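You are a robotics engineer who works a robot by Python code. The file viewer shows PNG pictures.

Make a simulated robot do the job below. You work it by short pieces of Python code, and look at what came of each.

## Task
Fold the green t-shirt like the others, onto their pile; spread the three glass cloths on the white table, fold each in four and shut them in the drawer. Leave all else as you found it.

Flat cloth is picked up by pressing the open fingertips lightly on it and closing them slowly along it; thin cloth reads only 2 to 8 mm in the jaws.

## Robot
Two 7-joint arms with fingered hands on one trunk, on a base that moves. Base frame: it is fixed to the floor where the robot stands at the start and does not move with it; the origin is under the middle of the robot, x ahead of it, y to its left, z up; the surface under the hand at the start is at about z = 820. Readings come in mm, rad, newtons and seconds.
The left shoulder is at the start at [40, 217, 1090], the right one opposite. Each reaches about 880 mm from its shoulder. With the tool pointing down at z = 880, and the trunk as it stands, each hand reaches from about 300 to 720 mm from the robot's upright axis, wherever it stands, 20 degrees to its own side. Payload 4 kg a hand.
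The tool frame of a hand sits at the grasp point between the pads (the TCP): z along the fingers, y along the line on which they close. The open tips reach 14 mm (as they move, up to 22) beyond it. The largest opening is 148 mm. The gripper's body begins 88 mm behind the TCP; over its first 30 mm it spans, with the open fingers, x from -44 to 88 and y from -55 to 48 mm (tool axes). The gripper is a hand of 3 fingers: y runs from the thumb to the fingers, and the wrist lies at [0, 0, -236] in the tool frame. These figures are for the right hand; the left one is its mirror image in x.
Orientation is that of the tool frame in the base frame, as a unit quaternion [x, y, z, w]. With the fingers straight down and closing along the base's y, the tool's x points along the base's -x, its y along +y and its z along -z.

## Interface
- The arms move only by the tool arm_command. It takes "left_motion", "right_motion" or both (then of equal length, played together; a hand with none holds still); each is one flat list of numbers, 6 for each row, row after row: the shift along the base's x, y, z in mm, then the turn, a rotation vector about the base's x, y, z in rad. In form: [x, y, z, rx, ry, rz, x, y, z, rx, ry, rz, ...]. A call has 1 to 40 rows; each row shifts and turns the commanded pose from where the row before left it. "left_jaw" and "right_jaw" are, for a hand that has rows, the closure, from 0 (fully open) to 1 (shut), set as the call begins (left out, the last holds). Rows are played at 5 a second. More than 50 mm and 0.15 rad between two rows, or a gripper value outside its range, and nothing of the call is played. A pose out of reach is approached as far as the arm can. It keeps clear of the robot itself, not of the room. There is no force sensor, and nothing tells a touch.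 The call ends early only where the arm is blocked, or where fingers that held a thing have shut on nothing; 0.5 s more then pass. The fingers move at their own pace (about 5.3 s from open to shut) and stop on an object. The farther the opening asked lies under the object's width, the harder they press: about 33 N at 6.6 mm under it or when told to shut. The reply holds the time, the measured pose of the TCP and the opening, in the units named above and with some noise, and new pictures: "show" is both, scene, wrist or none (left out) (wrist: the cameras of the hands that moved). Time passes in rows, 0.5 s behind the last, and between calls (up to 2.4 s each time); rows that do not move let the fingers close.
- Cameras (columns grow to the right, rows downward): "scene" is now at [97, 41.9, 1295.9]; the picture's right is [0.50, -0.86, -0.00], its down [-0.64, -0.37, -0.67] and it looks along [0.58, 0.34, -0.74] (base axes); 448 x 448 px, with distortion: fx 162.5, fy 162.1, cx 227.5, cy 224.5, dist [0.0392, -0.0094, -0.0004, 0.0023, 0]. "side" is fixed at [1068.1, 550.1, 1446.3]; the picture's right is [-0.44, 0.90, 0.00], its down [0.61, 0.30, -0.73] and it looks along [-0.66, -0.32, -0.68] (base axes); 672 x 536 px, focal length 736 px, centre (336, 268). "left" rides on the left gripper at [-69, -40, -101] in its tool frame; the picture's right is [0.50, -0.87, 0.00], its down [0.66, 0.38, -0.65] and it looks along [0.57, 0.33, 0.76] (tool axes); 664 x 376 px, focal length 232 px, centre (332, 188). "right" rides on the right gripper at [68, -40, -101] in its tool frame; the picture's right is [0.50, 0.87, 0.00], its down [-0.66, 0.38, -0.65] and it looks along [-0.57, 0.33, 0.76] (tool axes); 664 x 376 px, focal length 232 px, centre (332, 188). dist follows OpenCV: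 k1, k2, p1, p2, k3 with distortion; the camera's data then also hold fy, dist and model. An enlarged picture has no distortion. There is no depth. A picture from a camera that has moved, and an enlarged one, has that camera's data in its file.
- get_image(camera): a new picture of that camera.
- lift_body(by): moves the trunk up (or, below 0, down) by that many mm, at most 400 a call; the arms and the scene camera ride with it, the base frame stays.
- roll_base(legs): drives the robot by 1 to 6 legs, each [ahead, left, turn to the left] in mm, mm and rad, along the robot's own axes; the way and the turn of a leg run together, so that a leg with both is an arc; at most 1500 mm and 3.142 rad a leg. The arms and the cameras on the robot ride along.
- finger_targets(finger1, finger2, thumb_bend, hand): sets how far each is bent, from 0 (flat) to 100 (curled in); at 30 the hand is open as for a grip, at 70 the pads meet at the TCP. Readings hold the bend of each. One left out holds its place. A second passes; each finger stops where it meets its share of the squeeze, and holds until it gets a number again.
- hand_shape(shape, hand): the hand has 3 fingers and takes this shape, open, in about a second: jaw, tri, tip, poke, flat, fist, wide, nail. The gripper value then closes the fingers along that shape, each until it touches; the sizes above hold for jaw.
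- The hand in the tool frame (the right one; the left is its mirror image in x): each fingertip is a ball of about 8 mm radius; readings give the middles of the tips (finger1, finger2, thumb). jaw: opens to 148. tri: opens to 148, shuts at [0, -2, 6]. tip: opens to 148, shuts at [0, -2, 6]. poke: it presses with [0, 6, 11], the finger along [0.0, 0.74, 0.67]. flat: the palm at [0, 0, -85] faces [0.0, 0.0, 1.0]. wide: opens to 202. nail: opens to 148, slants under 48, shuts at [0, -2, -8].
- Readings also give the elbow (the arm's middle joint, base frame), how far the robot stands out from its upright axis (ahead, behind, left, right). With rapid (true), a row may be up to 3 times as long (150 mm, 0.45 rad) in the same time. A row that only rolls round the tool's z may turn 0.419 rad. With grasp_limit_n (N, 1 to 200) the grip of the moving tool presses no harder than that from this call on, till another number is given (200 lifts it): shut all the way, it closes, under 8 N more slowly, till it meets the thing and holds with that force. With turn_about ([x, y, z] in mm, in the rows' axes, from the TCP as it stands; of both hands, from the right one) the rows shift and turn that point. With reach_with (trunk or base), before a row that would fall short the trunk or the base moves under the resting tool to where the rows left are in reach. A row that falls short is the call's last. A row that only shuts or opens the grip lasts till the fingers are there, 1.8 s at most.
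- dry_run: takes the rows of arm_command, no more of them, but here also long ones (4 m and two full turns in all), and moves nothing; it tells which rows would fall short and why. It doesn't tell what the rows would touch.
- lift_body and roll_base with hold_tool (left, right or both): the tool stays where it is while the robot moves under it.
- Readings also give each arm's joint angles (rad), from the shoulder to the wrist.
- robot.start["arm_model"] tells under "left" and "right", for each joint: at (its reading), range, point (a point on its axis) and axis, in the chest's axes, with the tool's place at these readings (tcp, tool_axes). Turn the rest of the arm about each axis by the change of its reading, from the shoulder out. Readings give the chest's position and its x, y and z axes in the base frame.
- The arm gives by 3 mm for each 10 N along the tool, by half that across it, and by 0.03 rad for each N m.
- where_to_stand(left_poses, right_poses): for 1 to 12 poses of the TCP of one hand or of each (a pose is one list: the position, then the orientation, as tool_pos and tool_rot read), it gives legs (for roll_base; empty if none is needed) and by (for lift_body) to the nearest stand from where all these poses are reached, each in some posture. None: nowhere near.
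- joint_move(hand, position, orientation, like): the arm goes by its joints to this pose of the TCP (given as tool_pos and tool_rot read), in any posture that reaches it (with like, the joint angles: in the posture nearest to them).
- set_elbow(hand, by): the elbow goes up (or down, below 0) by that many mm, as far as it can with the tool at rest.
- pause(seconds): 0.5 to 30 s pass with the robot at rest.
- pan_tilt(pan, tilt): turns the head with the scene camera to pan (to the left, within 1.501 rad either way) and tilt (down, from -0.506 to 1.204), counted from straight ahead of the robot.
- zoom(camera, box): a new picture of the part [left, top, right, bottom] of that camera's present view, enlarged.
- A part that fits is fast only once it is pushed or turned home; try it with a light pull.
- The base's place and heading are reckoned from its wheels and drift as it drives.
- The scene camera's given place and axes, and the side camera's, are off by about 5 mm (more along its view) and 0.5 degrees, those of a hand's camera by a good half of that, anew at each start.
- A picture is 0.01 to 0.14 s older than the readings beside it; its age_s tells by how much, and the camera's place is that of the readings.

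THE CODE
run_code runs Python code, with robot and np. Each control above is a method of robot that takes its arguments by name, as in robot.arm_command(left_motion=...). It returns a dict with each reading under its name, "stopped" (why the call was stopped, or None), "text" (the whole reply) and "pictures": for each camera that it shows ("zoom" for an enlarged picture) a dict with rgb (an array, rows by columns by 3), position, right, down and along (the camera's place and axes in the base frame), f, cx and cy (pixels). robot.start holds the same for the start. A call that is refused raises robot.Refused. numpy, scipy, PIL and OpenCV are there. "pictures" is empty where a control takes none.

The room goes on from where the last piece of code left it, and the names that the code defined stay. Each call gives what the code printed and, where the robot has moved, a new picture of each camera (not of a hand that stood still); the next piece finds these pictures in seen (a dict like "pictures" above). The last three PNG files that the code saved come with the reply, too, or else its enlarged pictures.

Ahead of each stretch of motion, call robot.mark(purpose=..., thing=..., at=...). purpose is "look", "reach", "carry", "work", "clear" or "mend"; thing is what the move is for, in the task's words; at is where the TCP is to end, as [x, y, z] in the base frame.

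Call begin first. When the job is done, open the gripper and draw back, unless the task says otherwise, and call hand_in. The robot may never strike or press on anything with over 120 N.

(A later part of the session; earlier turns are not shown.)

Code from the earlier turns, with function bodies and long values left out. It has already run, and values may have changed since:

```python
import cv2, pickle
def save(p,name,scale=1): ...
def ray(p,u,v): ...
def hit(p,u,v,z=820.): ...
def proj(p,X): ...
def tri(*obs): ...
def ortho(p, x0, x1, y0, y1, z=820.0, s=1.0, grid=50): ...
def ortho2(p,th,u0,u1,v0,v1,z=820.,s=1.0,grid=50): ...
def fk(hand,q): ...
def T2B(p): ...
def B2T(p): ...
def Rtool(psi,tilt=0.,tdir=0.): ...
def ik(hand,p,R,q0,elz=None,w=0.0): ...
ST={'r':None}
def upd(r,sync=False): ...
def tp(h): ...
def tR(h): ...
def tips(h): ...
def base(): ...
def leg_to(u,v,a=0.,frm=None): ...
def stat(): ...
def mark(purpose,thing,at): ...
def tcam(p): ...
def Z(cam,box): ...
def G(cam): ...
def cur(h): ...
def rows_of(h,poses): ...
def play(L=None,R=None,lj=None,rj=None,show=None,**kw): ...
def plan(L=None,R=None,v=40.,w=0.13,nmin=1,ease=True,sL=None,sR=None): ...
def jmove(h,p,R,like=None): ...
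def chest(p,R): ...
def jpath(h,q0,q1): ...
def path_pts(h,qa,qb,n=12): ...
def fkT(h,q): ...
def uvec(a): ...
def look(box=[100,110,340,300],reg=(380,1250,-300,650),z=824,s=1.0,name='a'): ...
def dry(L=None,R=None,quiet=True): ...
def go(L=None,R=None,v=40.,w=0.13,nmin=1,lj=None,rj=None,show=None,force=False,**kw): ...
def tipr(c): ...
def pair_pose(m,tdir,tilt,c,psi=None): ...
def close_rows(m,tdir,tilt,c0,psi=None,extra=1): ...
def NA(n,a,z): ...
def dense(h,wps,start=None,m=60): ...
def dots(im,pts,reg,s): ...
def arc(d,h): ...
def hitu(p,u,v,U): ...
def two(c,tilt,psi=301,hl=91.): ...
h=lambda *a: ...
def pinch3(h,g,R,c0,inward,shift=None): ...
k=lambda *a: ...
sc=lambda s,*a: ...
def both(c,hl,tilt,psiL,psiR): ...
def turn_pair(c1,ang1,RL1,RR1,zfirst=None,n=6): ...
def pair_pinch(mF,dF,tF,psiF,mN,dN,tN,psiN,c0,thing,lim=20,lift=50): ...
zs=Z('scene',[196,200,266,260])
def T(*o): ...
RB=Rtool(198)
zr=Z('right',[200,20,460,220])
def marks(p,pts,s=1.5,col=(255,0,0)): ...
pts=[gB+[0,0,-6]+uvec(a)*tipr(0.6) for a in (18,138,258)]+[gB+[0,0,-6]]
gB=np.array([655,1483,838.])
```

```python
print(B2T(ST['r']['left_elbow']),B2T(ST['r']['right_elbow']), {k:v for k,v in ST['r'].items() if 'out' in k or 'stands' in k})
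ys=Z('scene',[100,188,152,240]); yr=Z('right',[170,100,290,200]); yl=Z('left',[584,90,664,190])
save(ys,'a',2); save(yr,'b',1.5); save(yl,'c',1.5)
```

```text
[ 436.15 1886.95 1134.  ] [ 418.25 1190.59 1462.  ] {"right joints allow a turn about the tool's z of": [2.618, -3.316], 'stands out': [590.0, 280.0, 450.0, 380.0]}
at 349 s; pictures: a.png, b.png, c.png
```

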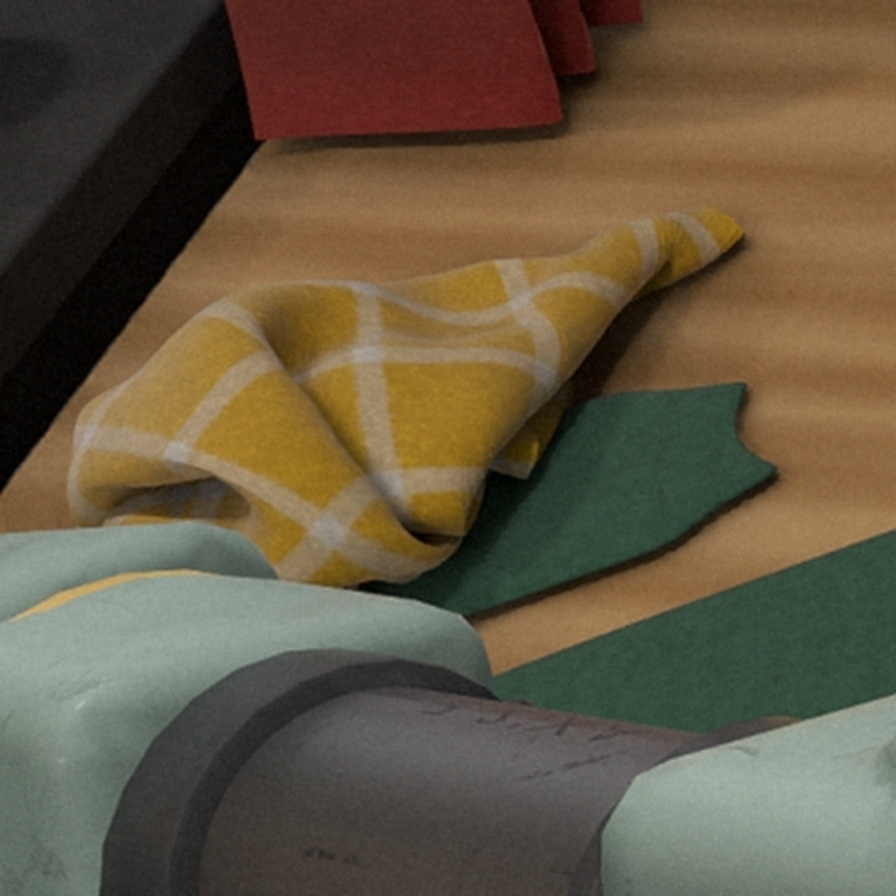

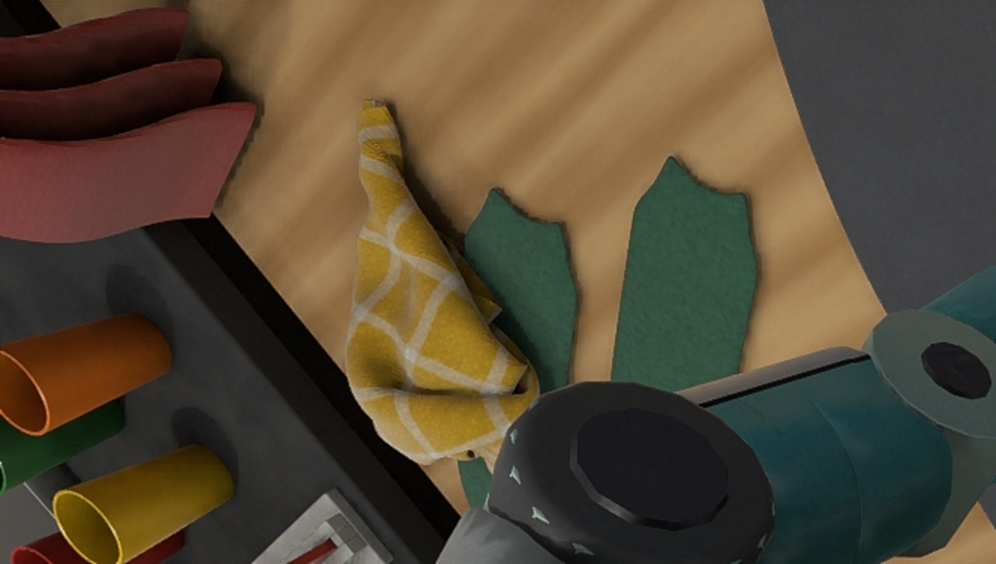

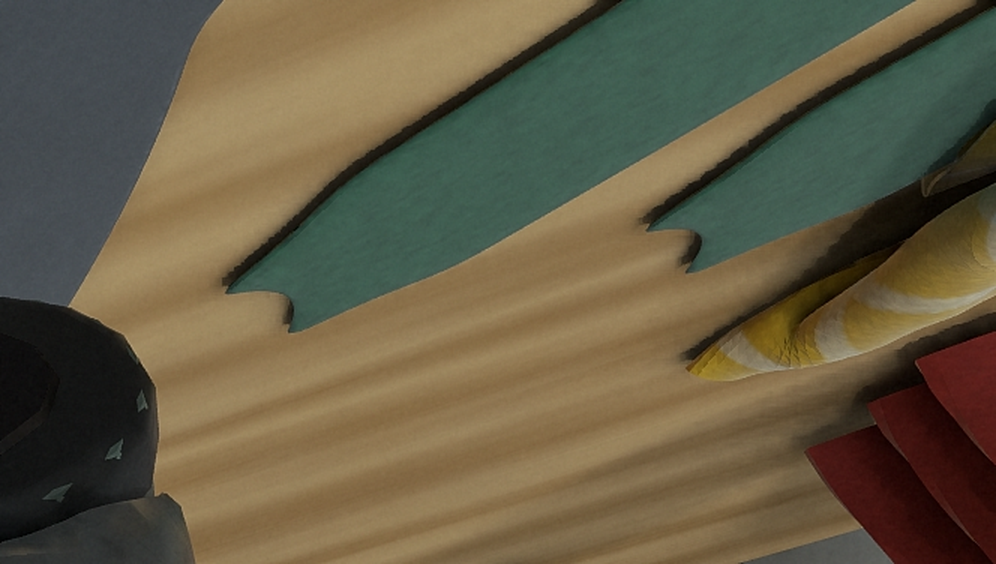

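```python
def T2(*o):
    X,e=tri(*[(p,x/s,y/s) for p,s,x,y in o]); return X.round(1),e
print('tip',T2((ys,2,742,232),(yr,1.5,378,103),(yl,1.5,690,372)))
print('sock tipA',T2((ys,2,745,384),(yr,1.5,494,189),(yl,1.5,688,271)))
print('sock tipB',T2((ys,2,776,469),(yr,1.5,561,224),(yl,1.5,648,229)))
print('red corner',T2((ys,2,562,124),(yr,1.5,254,105),(yl,1.5,917,360)))
print('red corner2',T2((ys,2,255,138),(yr,1.5,210,216)))
print('cross a',T2((ys,2,517,305),(yr,1.5,396,250)))
print('cross b',T2((ys,2,372,354),(yr,1.5,410,352)))
print('cross c',T2((ys,2,542,378),(yr,1.5,455,280)))
print('under corner',T2((ys,2,528,476),(yr,1.5,490,322),(yl,1.5,924,192)))
s=G('scene'); save(ortho(s,350,1250,1650,2700,z=800,s=1.0,grid=100),'a')
save(Z('scene',[0,110,160,290]),'b',2)
save(Z('right',[0,60,300,330]),'c',1.5)
```

```text
tip (array([ 957.2, 2009.5,  805.4]), [2.3, 5.2, 4.8])
sock tipA (array([ 880. , 1983.4,  803.2]), [1.4, 5.6, 4.3])
sock tipB (array([ 840. , 1959.6,  803.3]), [1.6, 5.9, 4.4])
red corner (array([1014.5, 2093.7,  806.9]), [2.1, 6.5, 5.8])
red corner2 (array([1009.4, 2205.9,  797.9]), [4.7, 4.7])
cross a (array([ 893.9, 2055.1,  822.6]), [3.5, 3.5])
cross b (array([ 839.3, 2066.1,  852.3]), [3.1, 3.1])
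cross c (array([ 857.6, 2031.9,  823.4]), [4.2, 4.2])
under corner (array([ 820.3, 2012.3,  831.2]), [11.3, 3.4, 11.0])
at 352 s; pictures: a.png, b.png, c.png
```

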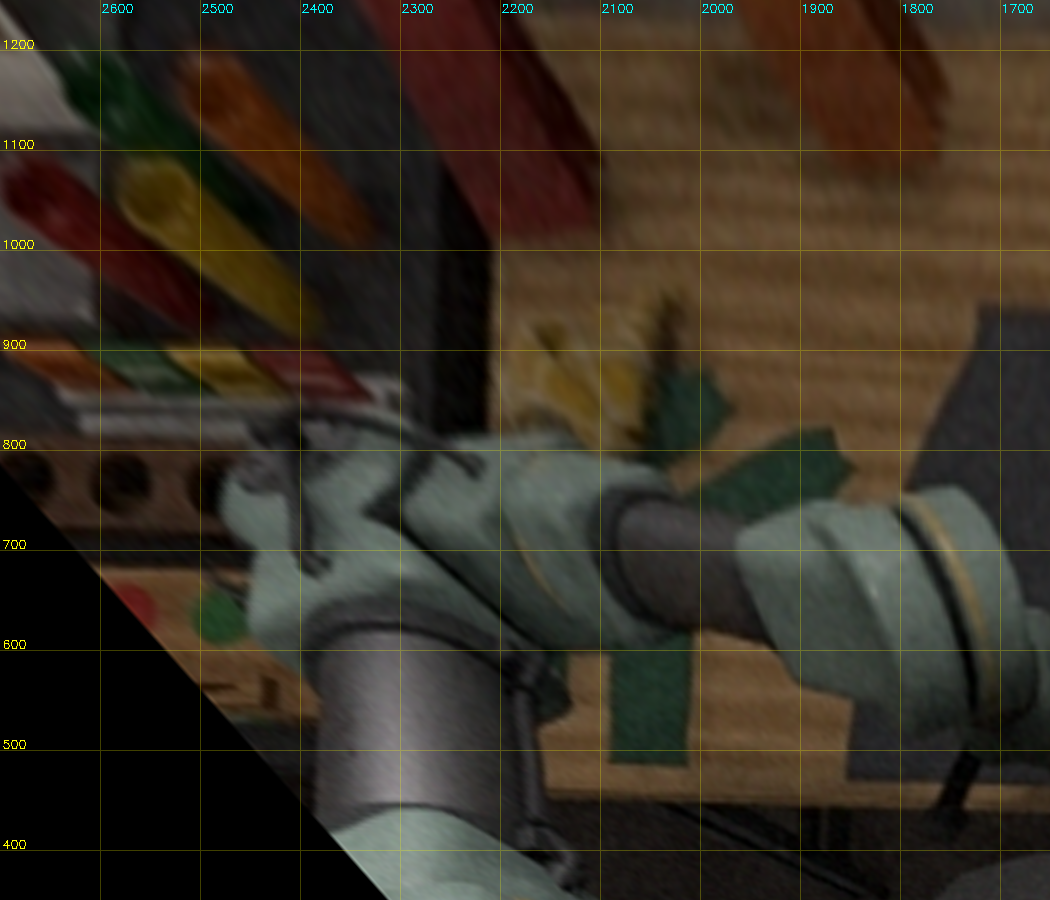

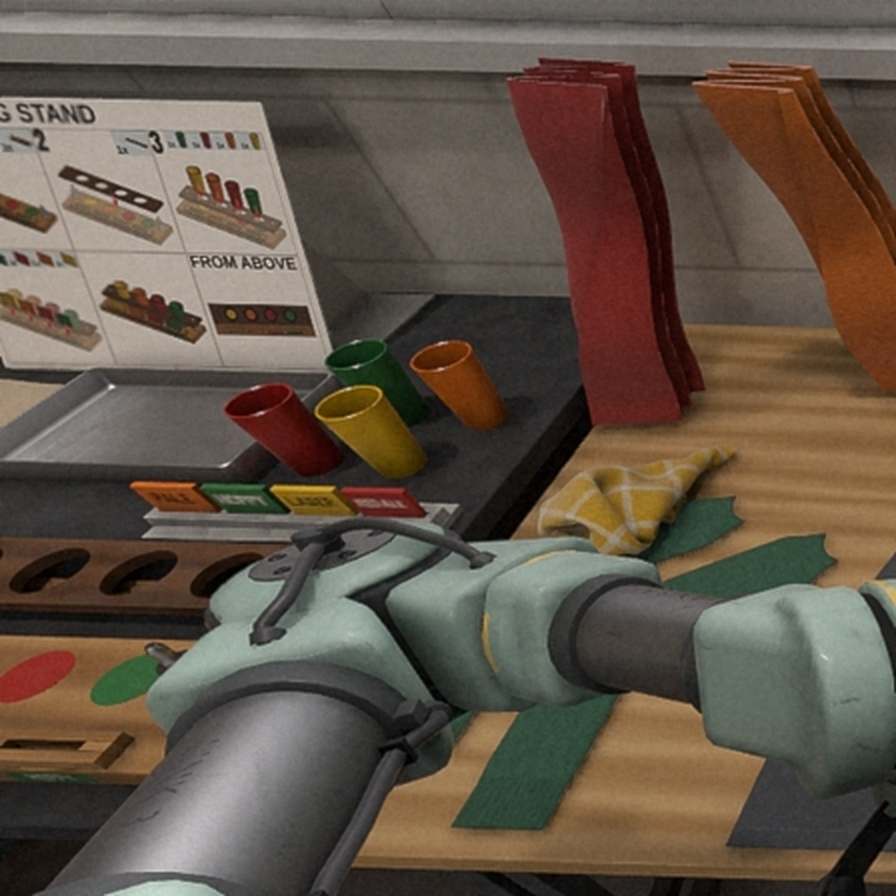

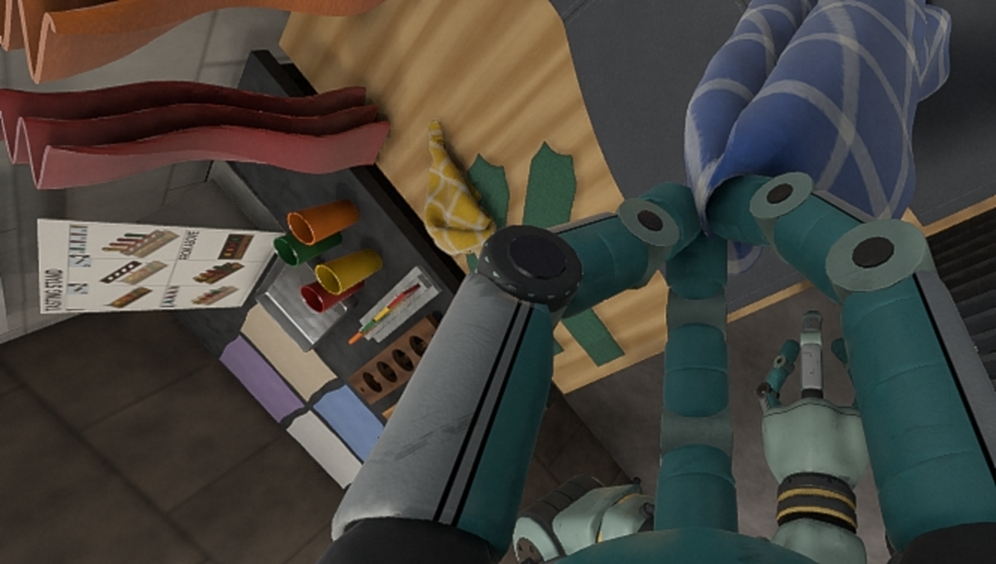

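```python
mark('reach','yellow glass cloth',[515,1965,957])
r=upd(robot.roll_base(legs=[leg_to(158,1860,0)]),True); print(r['stopped']); stat()
r=upd(robot.lift_body(by=-90,hold_tool='both'),True); print(r['stopped']); stat()
s=G('scene'); save(ortho(s,350,1250,1500,2500,z=800,s=1.0,grid=100),'a')
uv,_=proj(s,np.array([900,2040,810.])); print(uv)
ys=Z('scene',[uv[0]-28,uv[1]-28,uv[0]+28,uv[1]+28]); save(ys,'b',2)
rr=G('right'); uv,_=proj(rr,np.array([900,2040,810.])); print(uv)
yr=Z('right',[uv[0]-55,uv[1]-45,uv[0]+55,uv[1]+45]); save(yr,'c',1.5)
```

```text
None
t 354.0 stopped None base [ 155.92 1852.62    0.  ] chest 1253.3
left tcp [ 514.89 1973.21  955.7 ] cmd [ 514.89 1973.21  955.7 ] open 38.1 bend [60.0, 59.0, 59.0] q [1.187, 0.548, -1.459, 2.501, 1.878, -2.379, 1.148]
right tcp [ 713.09 1826.64 1258.9 ] cmd [ 713.09 1826.64 1258.9 ] open 0.0 bend [67.0, 70.0, 70.0] q [2.22, 0.353, -1.819, 1.6, -1.738, 1.506, 0.468]
None
t 355.3 stopped None base [ 155.86 1852.32    0.  ] chest 1221.5
left tcp [ 514.61 1970.3   956.8 ] cmd [ 514.61 1970.3   956.8 ] open 38.1 bend [60.0, 59.0, 59.0] q [1.3, 0.548, -1.445, 2.525, 1.99, -2.354, 1.182]
right tcp [ 712.12 1823.37 1259.7 ] cmd [ 712.12 1823.37 1259.7 ] open 0.0 bend [67.0, 70.0, 70.0] q [2.264, 0.326, -1.808, 1.518, -1.7, 1.566, 0.386]
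[193.77 210.53]
[291.75  83.94]
at 357 s; pictures: scene, right, left, side, a.png, b.png, c.png
```

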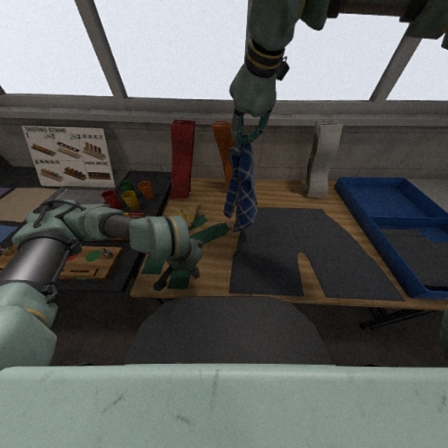

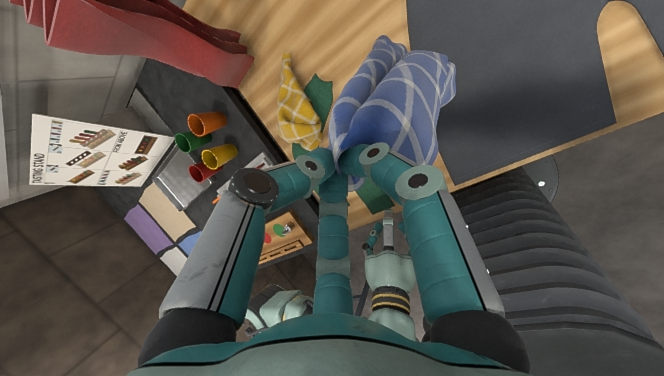

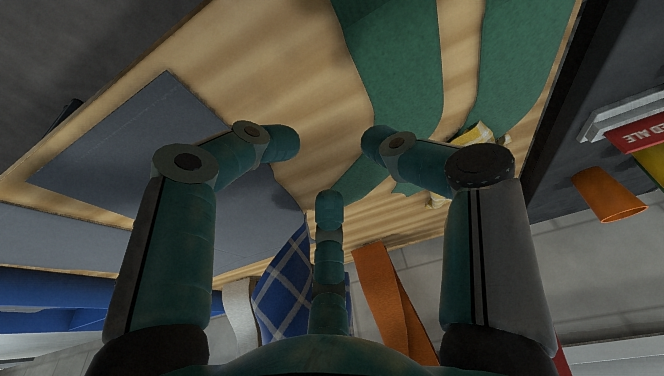

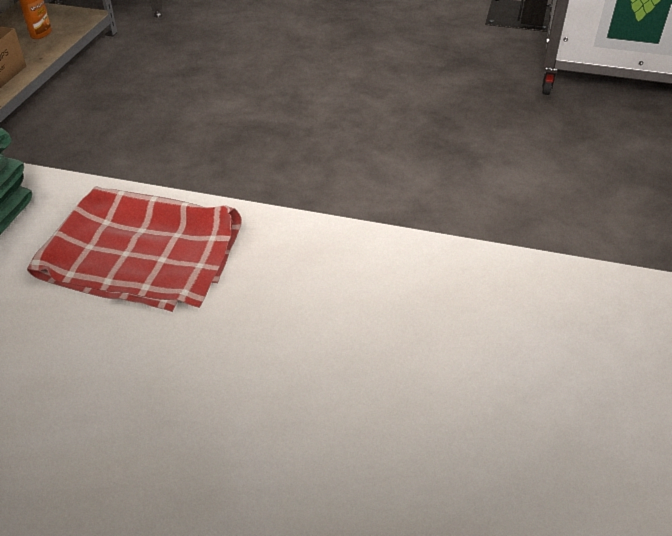

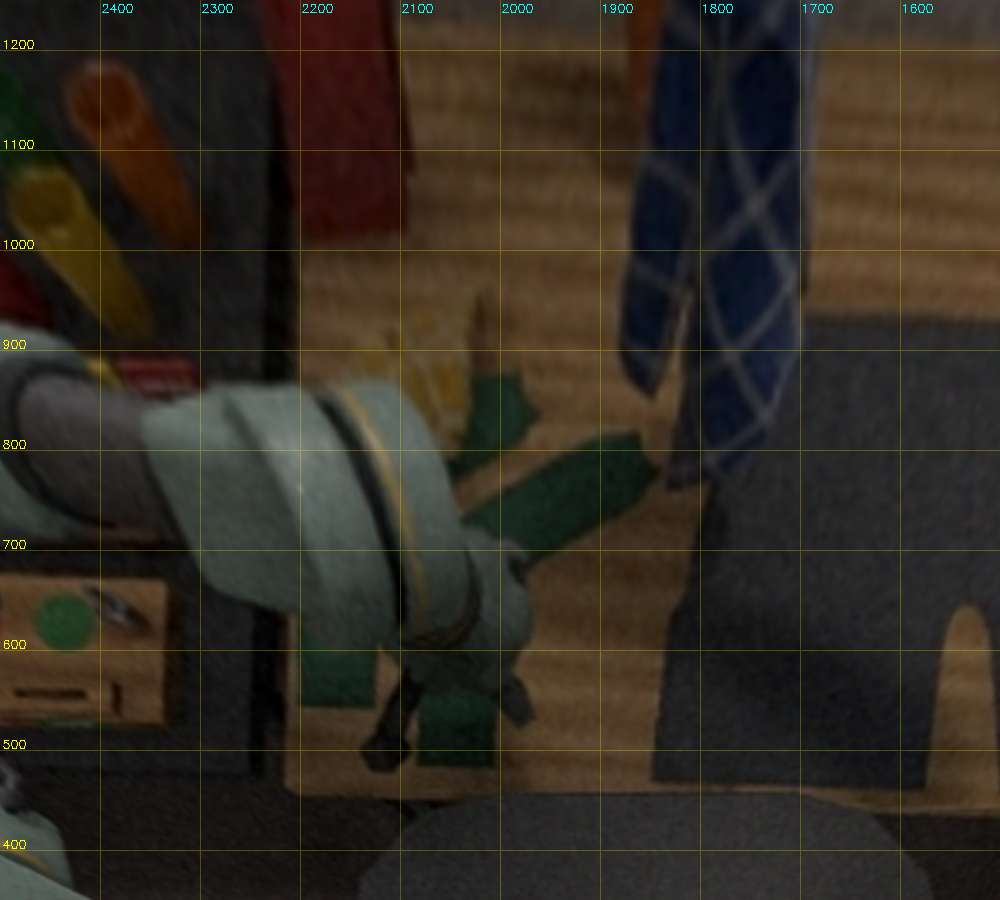

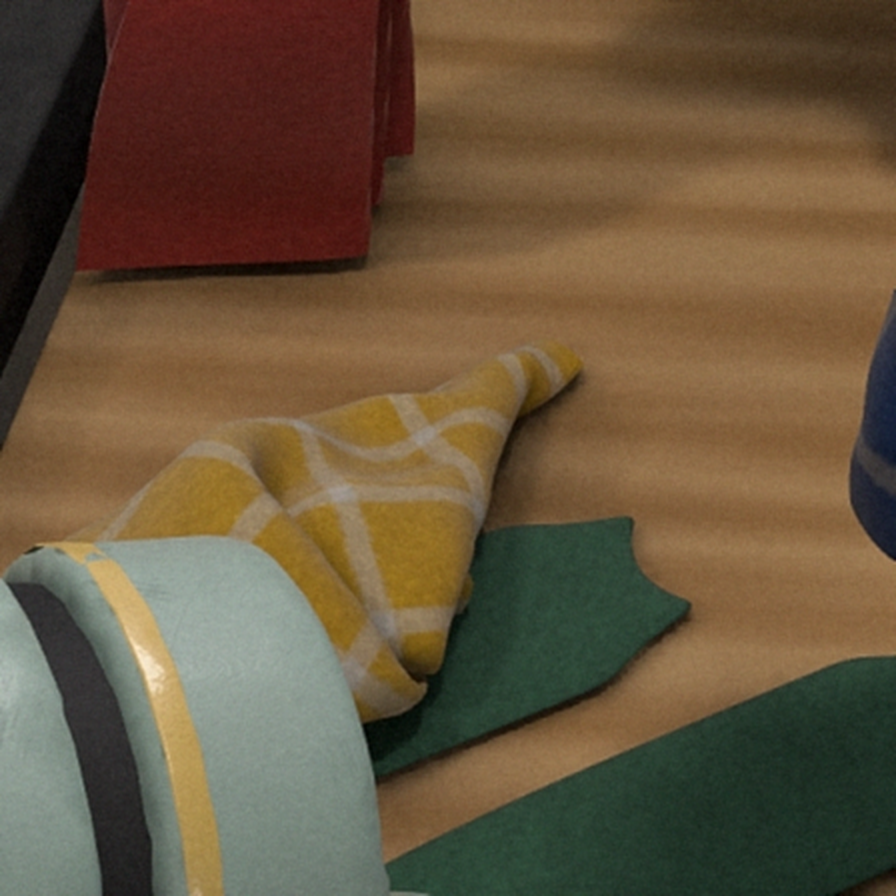

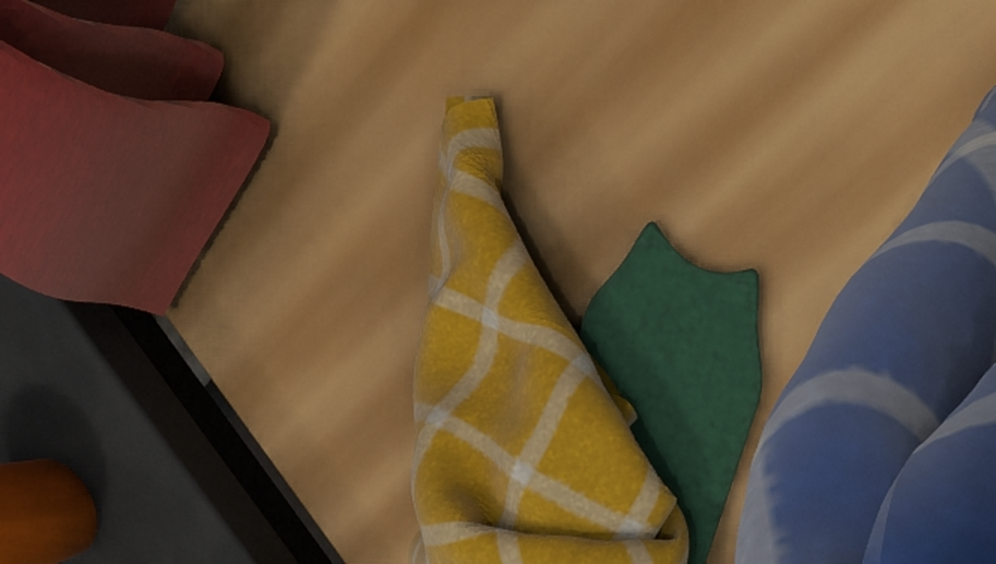

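```python
mark('reach','yellow glass cloth',[835,2070,850])
go(L=[([680,2020,965],Rtool(270,18,0)),([815,2060,925],Rtool(270,22,-10))],v=40,lj=0.58); stat()
l=G('left'); save(l,'a',1.5)
uv,_=proj(l,np.array([935,2025,810.])); print(uv)
yl=Z('left',[uv[0]-55,uv[1]-35,uv[0]+55,uv[1]+35]); save(yl,'b',1.5)
```

```text
t 359.4 stopped None base [ 155.86 1852.32    0.  ] chest 1221.4
left tcp [ 814.83 2059.86  924.6 ] cmd [ 815. 2060.  925.] open 61.3 bend [53.0, 53.0, 53.0] q [1.016, 0.443, -0.77, 1.396, 1.408, -1.937, -0.354]
right tcp [ 711.77 1823.13 1259.2 ] cmd [ 712.12 1823.37 1259.7 ] open 0.0 bend [67.0, 70.0, 70.0] q [2.265, 0.328, -1.808, 1.522, -1.7, 1.566, 0.387]
[341.59 147.16]
at 359 s; pictures: scene, left, side, a.png, b.png
```

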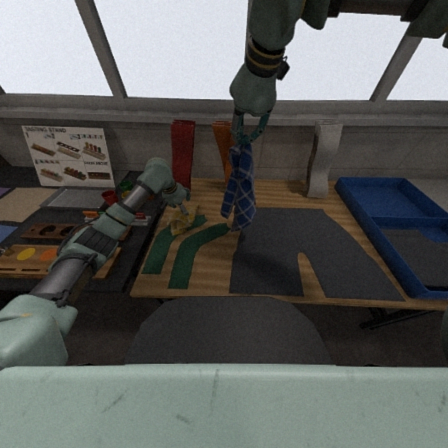

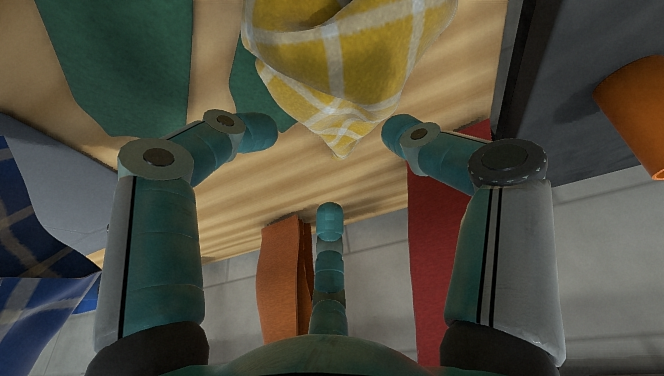

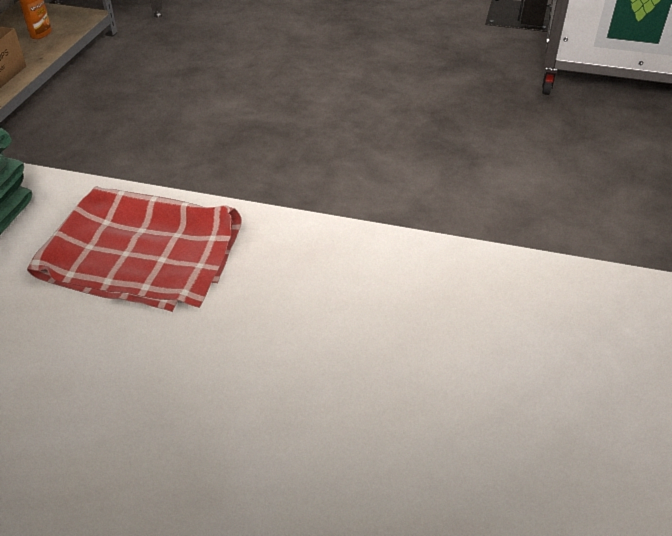

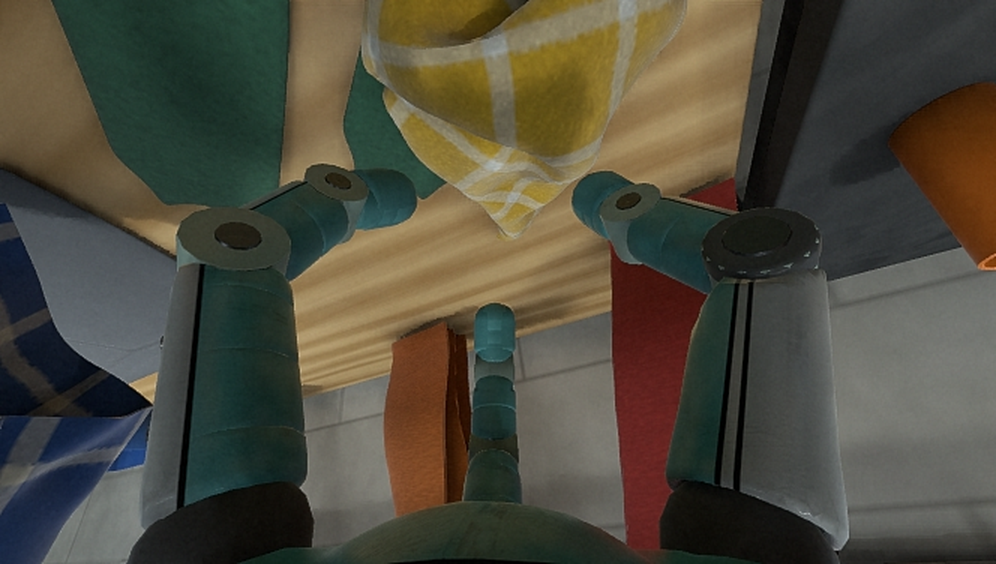

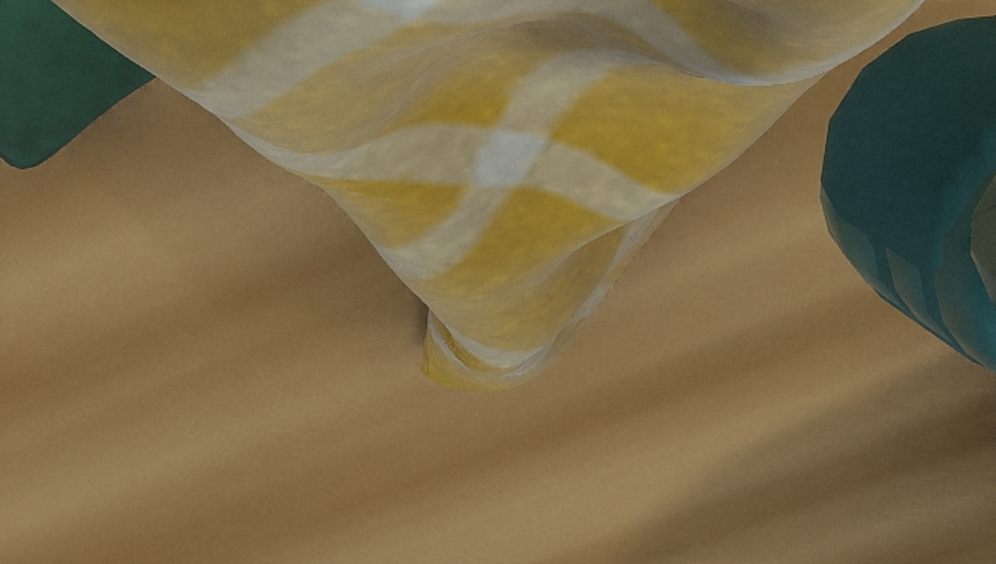

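```python
s=G('scene'); uv,_=proj(s,np.array([820,2075,840.])); print(uv)
ys=Z('scene',[uv[0]-26,uv[1]-26,uv[0]+26,uv[1]+26]); save(ys,'a',2)
rr=G('right'); uv,_=proj(rr,np.array([820,2075,840.])); print(uv)
yr=Z('right',[uv[0]-55,uv[1]-40,uv[0]+55,uv[1]+40]); save(yr,'b',1.5)
yl=Z('left',[200,0,480,160]); save(yl,'c',1.5)
```

```text
[183.55 217.33]
[296.73 120.97]
at 359 s; pictures: a.png, b.png, c.png
```

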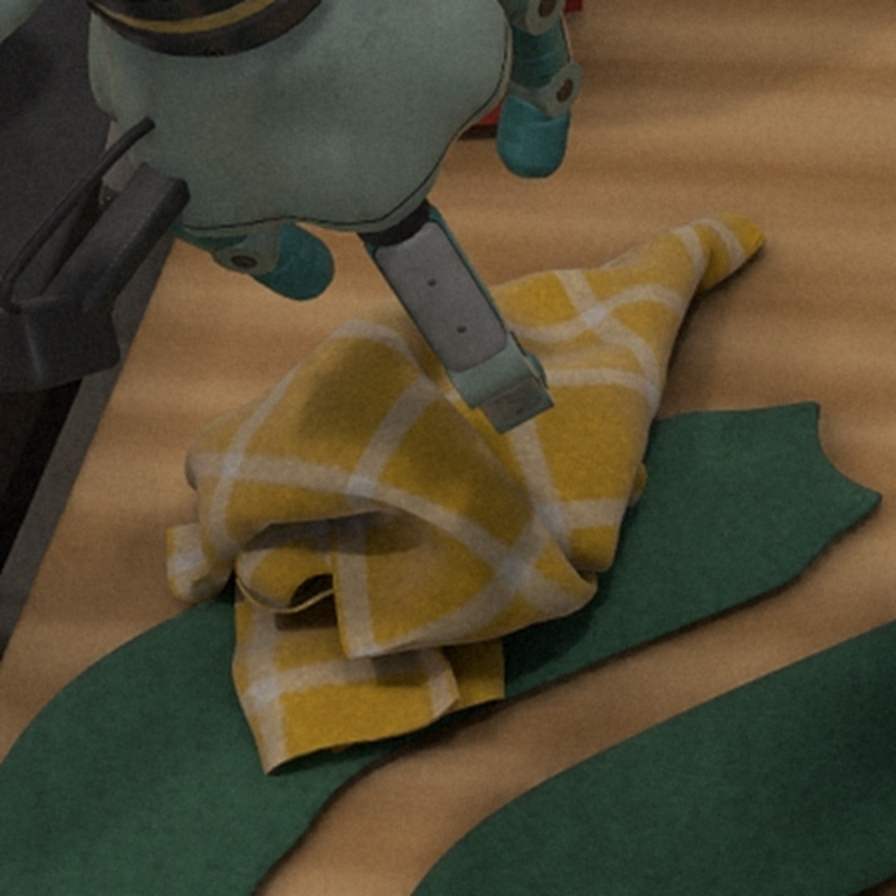

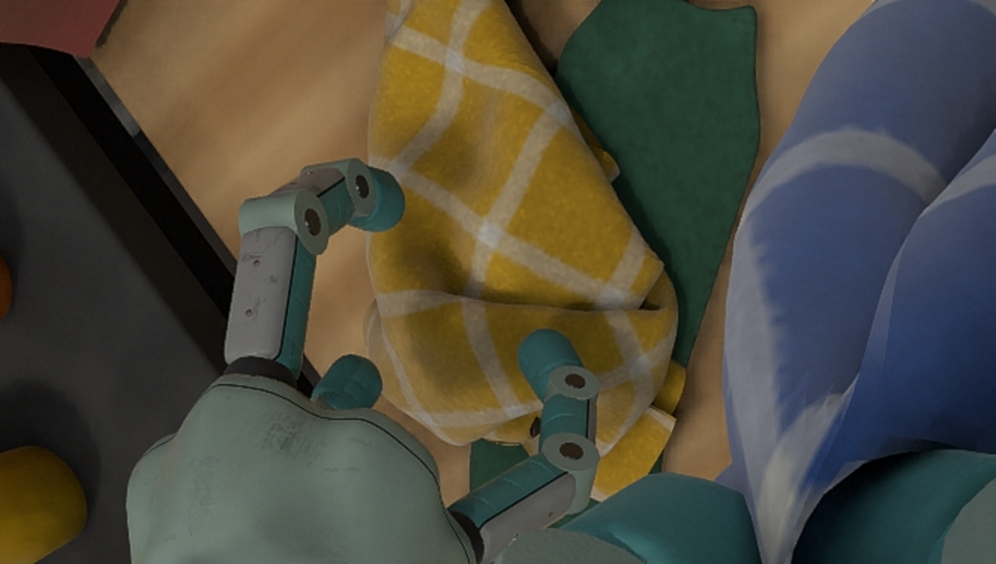

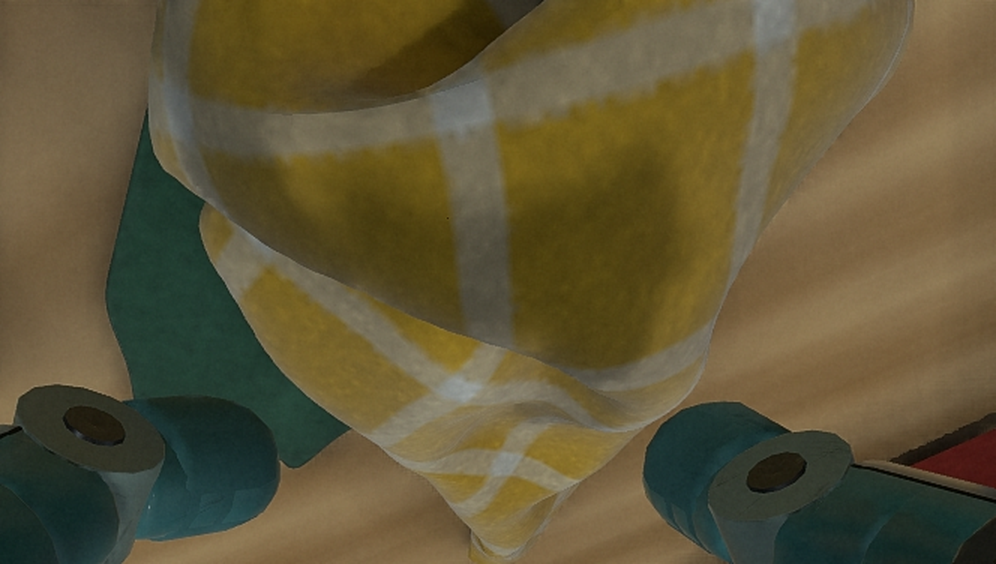

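```python
print('A',T2((ys,2,362,487),(yl,1.5,462,105),(yr,1.5,510,410)))
print('B',T2((ys,2,232,467),(yl,1.5,772,20),(yr,1.5,420,418)))
print('C',T2((ys,2,352,328),(yl,1.5,705,335),(yr,1.5,382,305)))
print('D',T2((ys,2,513,572),(yl,1.5,175,118),(yr,1.5,640,372)))
print('b',T2((yl,1.5,455,388),(yr,1.5,487,235)))
print('E',T2((ys,2,425,385),(yl,1.5,487,335),(yr,1.5,470,305)))
print('a',T2((ys,2,595,318),(yl,1.5,503,465),(yr,1.5,453,62)))
print('corner',hit(ys,270/2,770/2,810))
```

```text
A (array([ 781.7, 2087.7,  864.8]), [1.5, 2.7, 1.6])
B (array([ 803.6, 2132.8,  849.7]), [1.2, 1.5, 0.6])
C (array([ 841.4, 2105.1,  866. ]), [3.0, 2.6, 1.8])
D (array([ 765.1, 2045.7,  849.2]), [1.8, 1.3, 1.6])
b (array([ 833.6, 2057.2,  855.4]), [1.0, 1.0])
E (array([ 817.1, 2074. ,  868.3]), [3.5, 3.2, 2.1])
a (array([ 890.1, 2045. ,  827.7]), [1.8, 0.9, 1.1])
corner [ 727.8 2115.6  810. ]
at 359 s; pictures: none, as the robot has not moved
```

```python
gY=np.array([808,2082,831.]); RY=Rtool(270)
mark('reach','yellow glass cloth',gY)
go(L=[(gY+[0,-3,60],RY),(gY,RY)],v=20,w=0.1,lj=0.52); stat()
save(G('left'),'a',1.5)
mark('work','yellow glass cloth (pinch)',gY)
play([(gY,RY)]*13,None,lj=1,grasp_limit_n=20); stat()
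mark('carry','yellow glass cloth',gY+[0,0,70])
go(L=[gY+[0,0,70]],v=15); stat()
save(G('left'),'b',1.5); save(Z('scene',[150,180,230,260]),'c',1.8)
```

```text
t 361.6 stopped None base [ 155.86 1852.32    0.  ] chest 1221.4
left tcp [ 809.69 2081.31  830.8 ] cmd [ 808. 2082.  831.] open 70.1 bend [51.0, 51.0, 51.0] q [1.141, 0.225, -0.84, 0.649, 1.442, -1.908, -0.696]
right tcp [ 711.77 1822.62 1259.2 ] cmd [ 712.12 1823.37 1259.7 ] open 0.0 bend [67.0, 70.0, 70.0] q [2.265, 0.328, -1.806, 1.522, -1.7, 1.566, 0.389]
t 366.6 stopped None base [ 155.86 1852.32    0.  ] chest 1221.4
left tcp [ 809.75 2081.61  831.6 ] cmd [ 808. 2082.  831.] open 17.2 bend [66.0, 67.0, 66.0] q [1.143, 0.223, -0.84, 0.646, 1.442, -1.908, -0.698]
right tcp [ 711.77 1822.62 1259.1 ] cmd [ 712.12 1823.37 1259.7 ] open 0.0 bend [67.0, 70.0, 70.0] q [2.264, 0.328, -1.808, 1.522, -1.7, 1.566, 0.387]
t 369.1 stopped None base [ 155.86 1852.32    0.  ] chest 1221.3
left tcp [ 808.26 2082.32  900.  ] cmd [ 808. 2082.  901.] open 16.4 bend [68.0, 67.0, 66.0] q [1.192, 0.274, -0.801, 0.824, 1.604, -2.176, -0.48]
right tcp [ 712.02 1822.88 1259.  ] cmd [ 712.12 1823.37 1259.7 ] open 0.0 bend [67.0, 70.0, 70.0] q [2.265, 0.328, -1.806, 1.524, -1.7, 1.566, 0.389]
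at 369 s; pictures: scene, left, side, a.png, b.png, c.png
```

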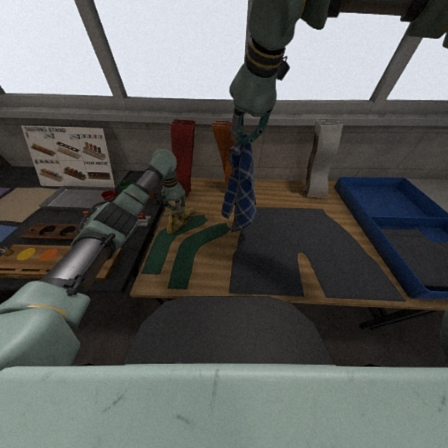

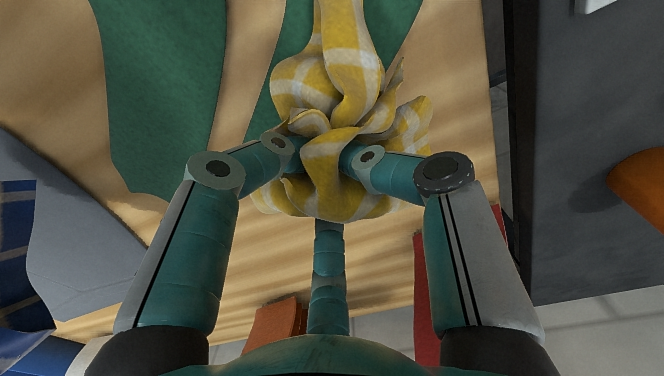

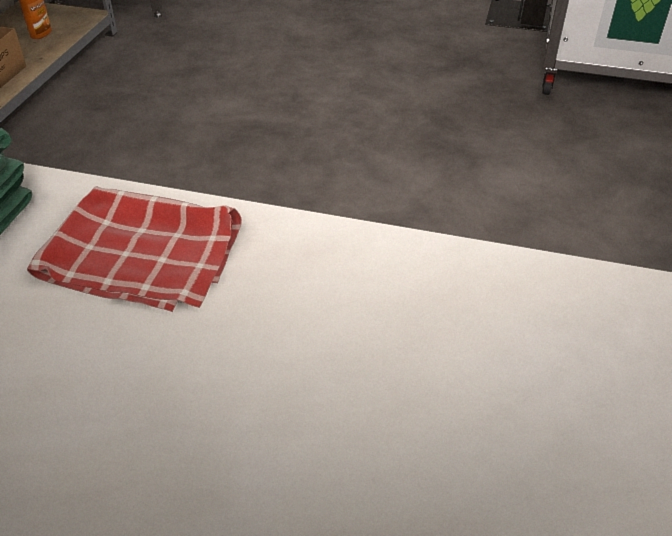

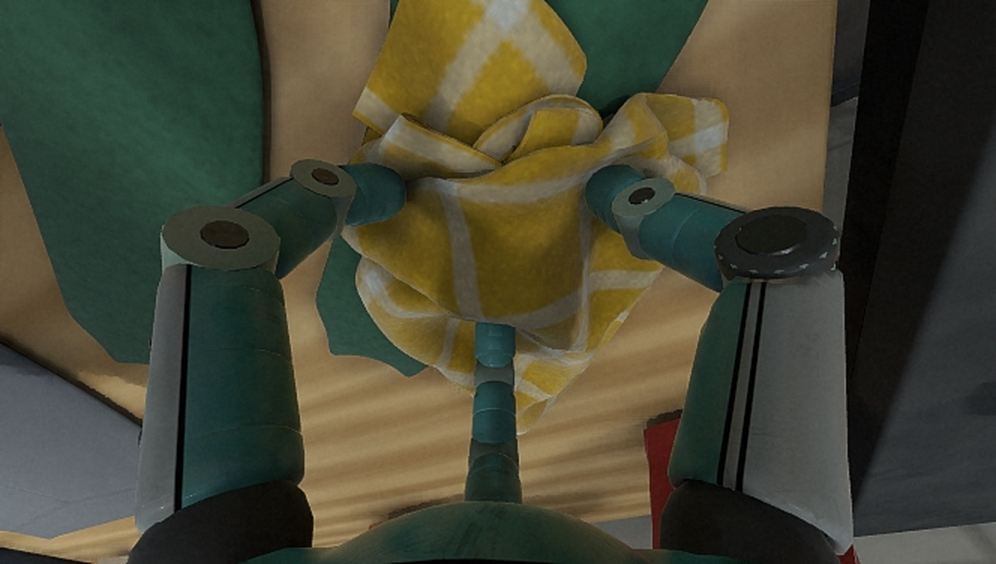

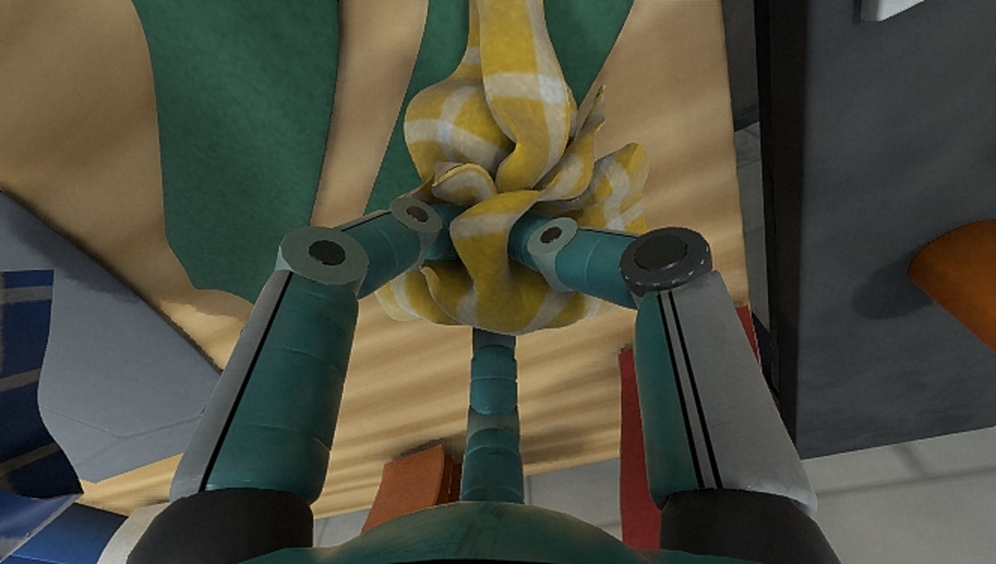

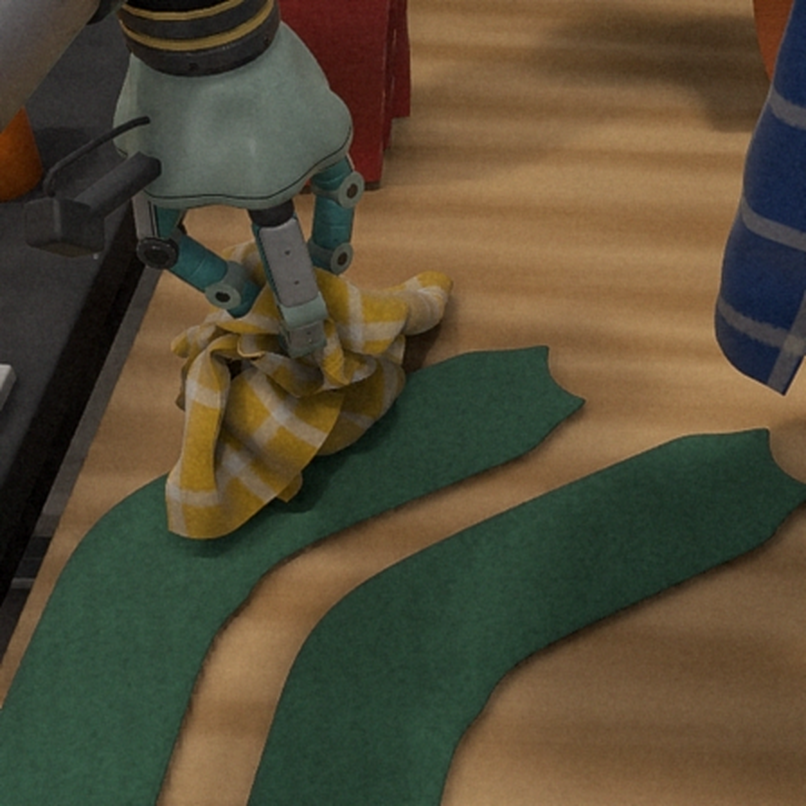

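```python
mark('carry','yellow glass cloth',[700,2060,1200])
go(L=[([800,2082,990],Rtool(270,10,0)),([760,2075,1110],Rtool(270,18,0)),([700,2060,1200],Rtool(270,22,0))],
   R=[([700,1790,1285],Rtool(198,27,15)),([690,1750,1305],Rtool(198,29,10)),([680,1715,1320],Rtool(198,30,5))],v=26); stat()
s=G('scene'); save(Z('scene',[90,70,330,310]),'a',2); save(G('right'),'b',1.5); save(G('left'),'c',1.5)
```

```text
t 373.5 stopped None base [ 155.86 1852.32    0.  ] chest 1221.1
left tcp [ 699.88 2060.14 1200.1 ] cmd [ 700. 2060. 1200.] open 16.2 bend [68.0, 67.0, 66.0] q [1.751, 0.665, -1.159, 1.772, 2.375, -2.405, 0.396]
right tcp [ 679.64 1714.66 1319.2 ] cmd [ 680. 1715. 1320.] open 0.0 bend [67.0, 70.0, 70.0] q [2.468, 0.543, -1.873, 1.688, -1.754, 1.677, 0.264]
at 374 s; pictures: scene, right, left, side, a.png, b.png, c.png
```

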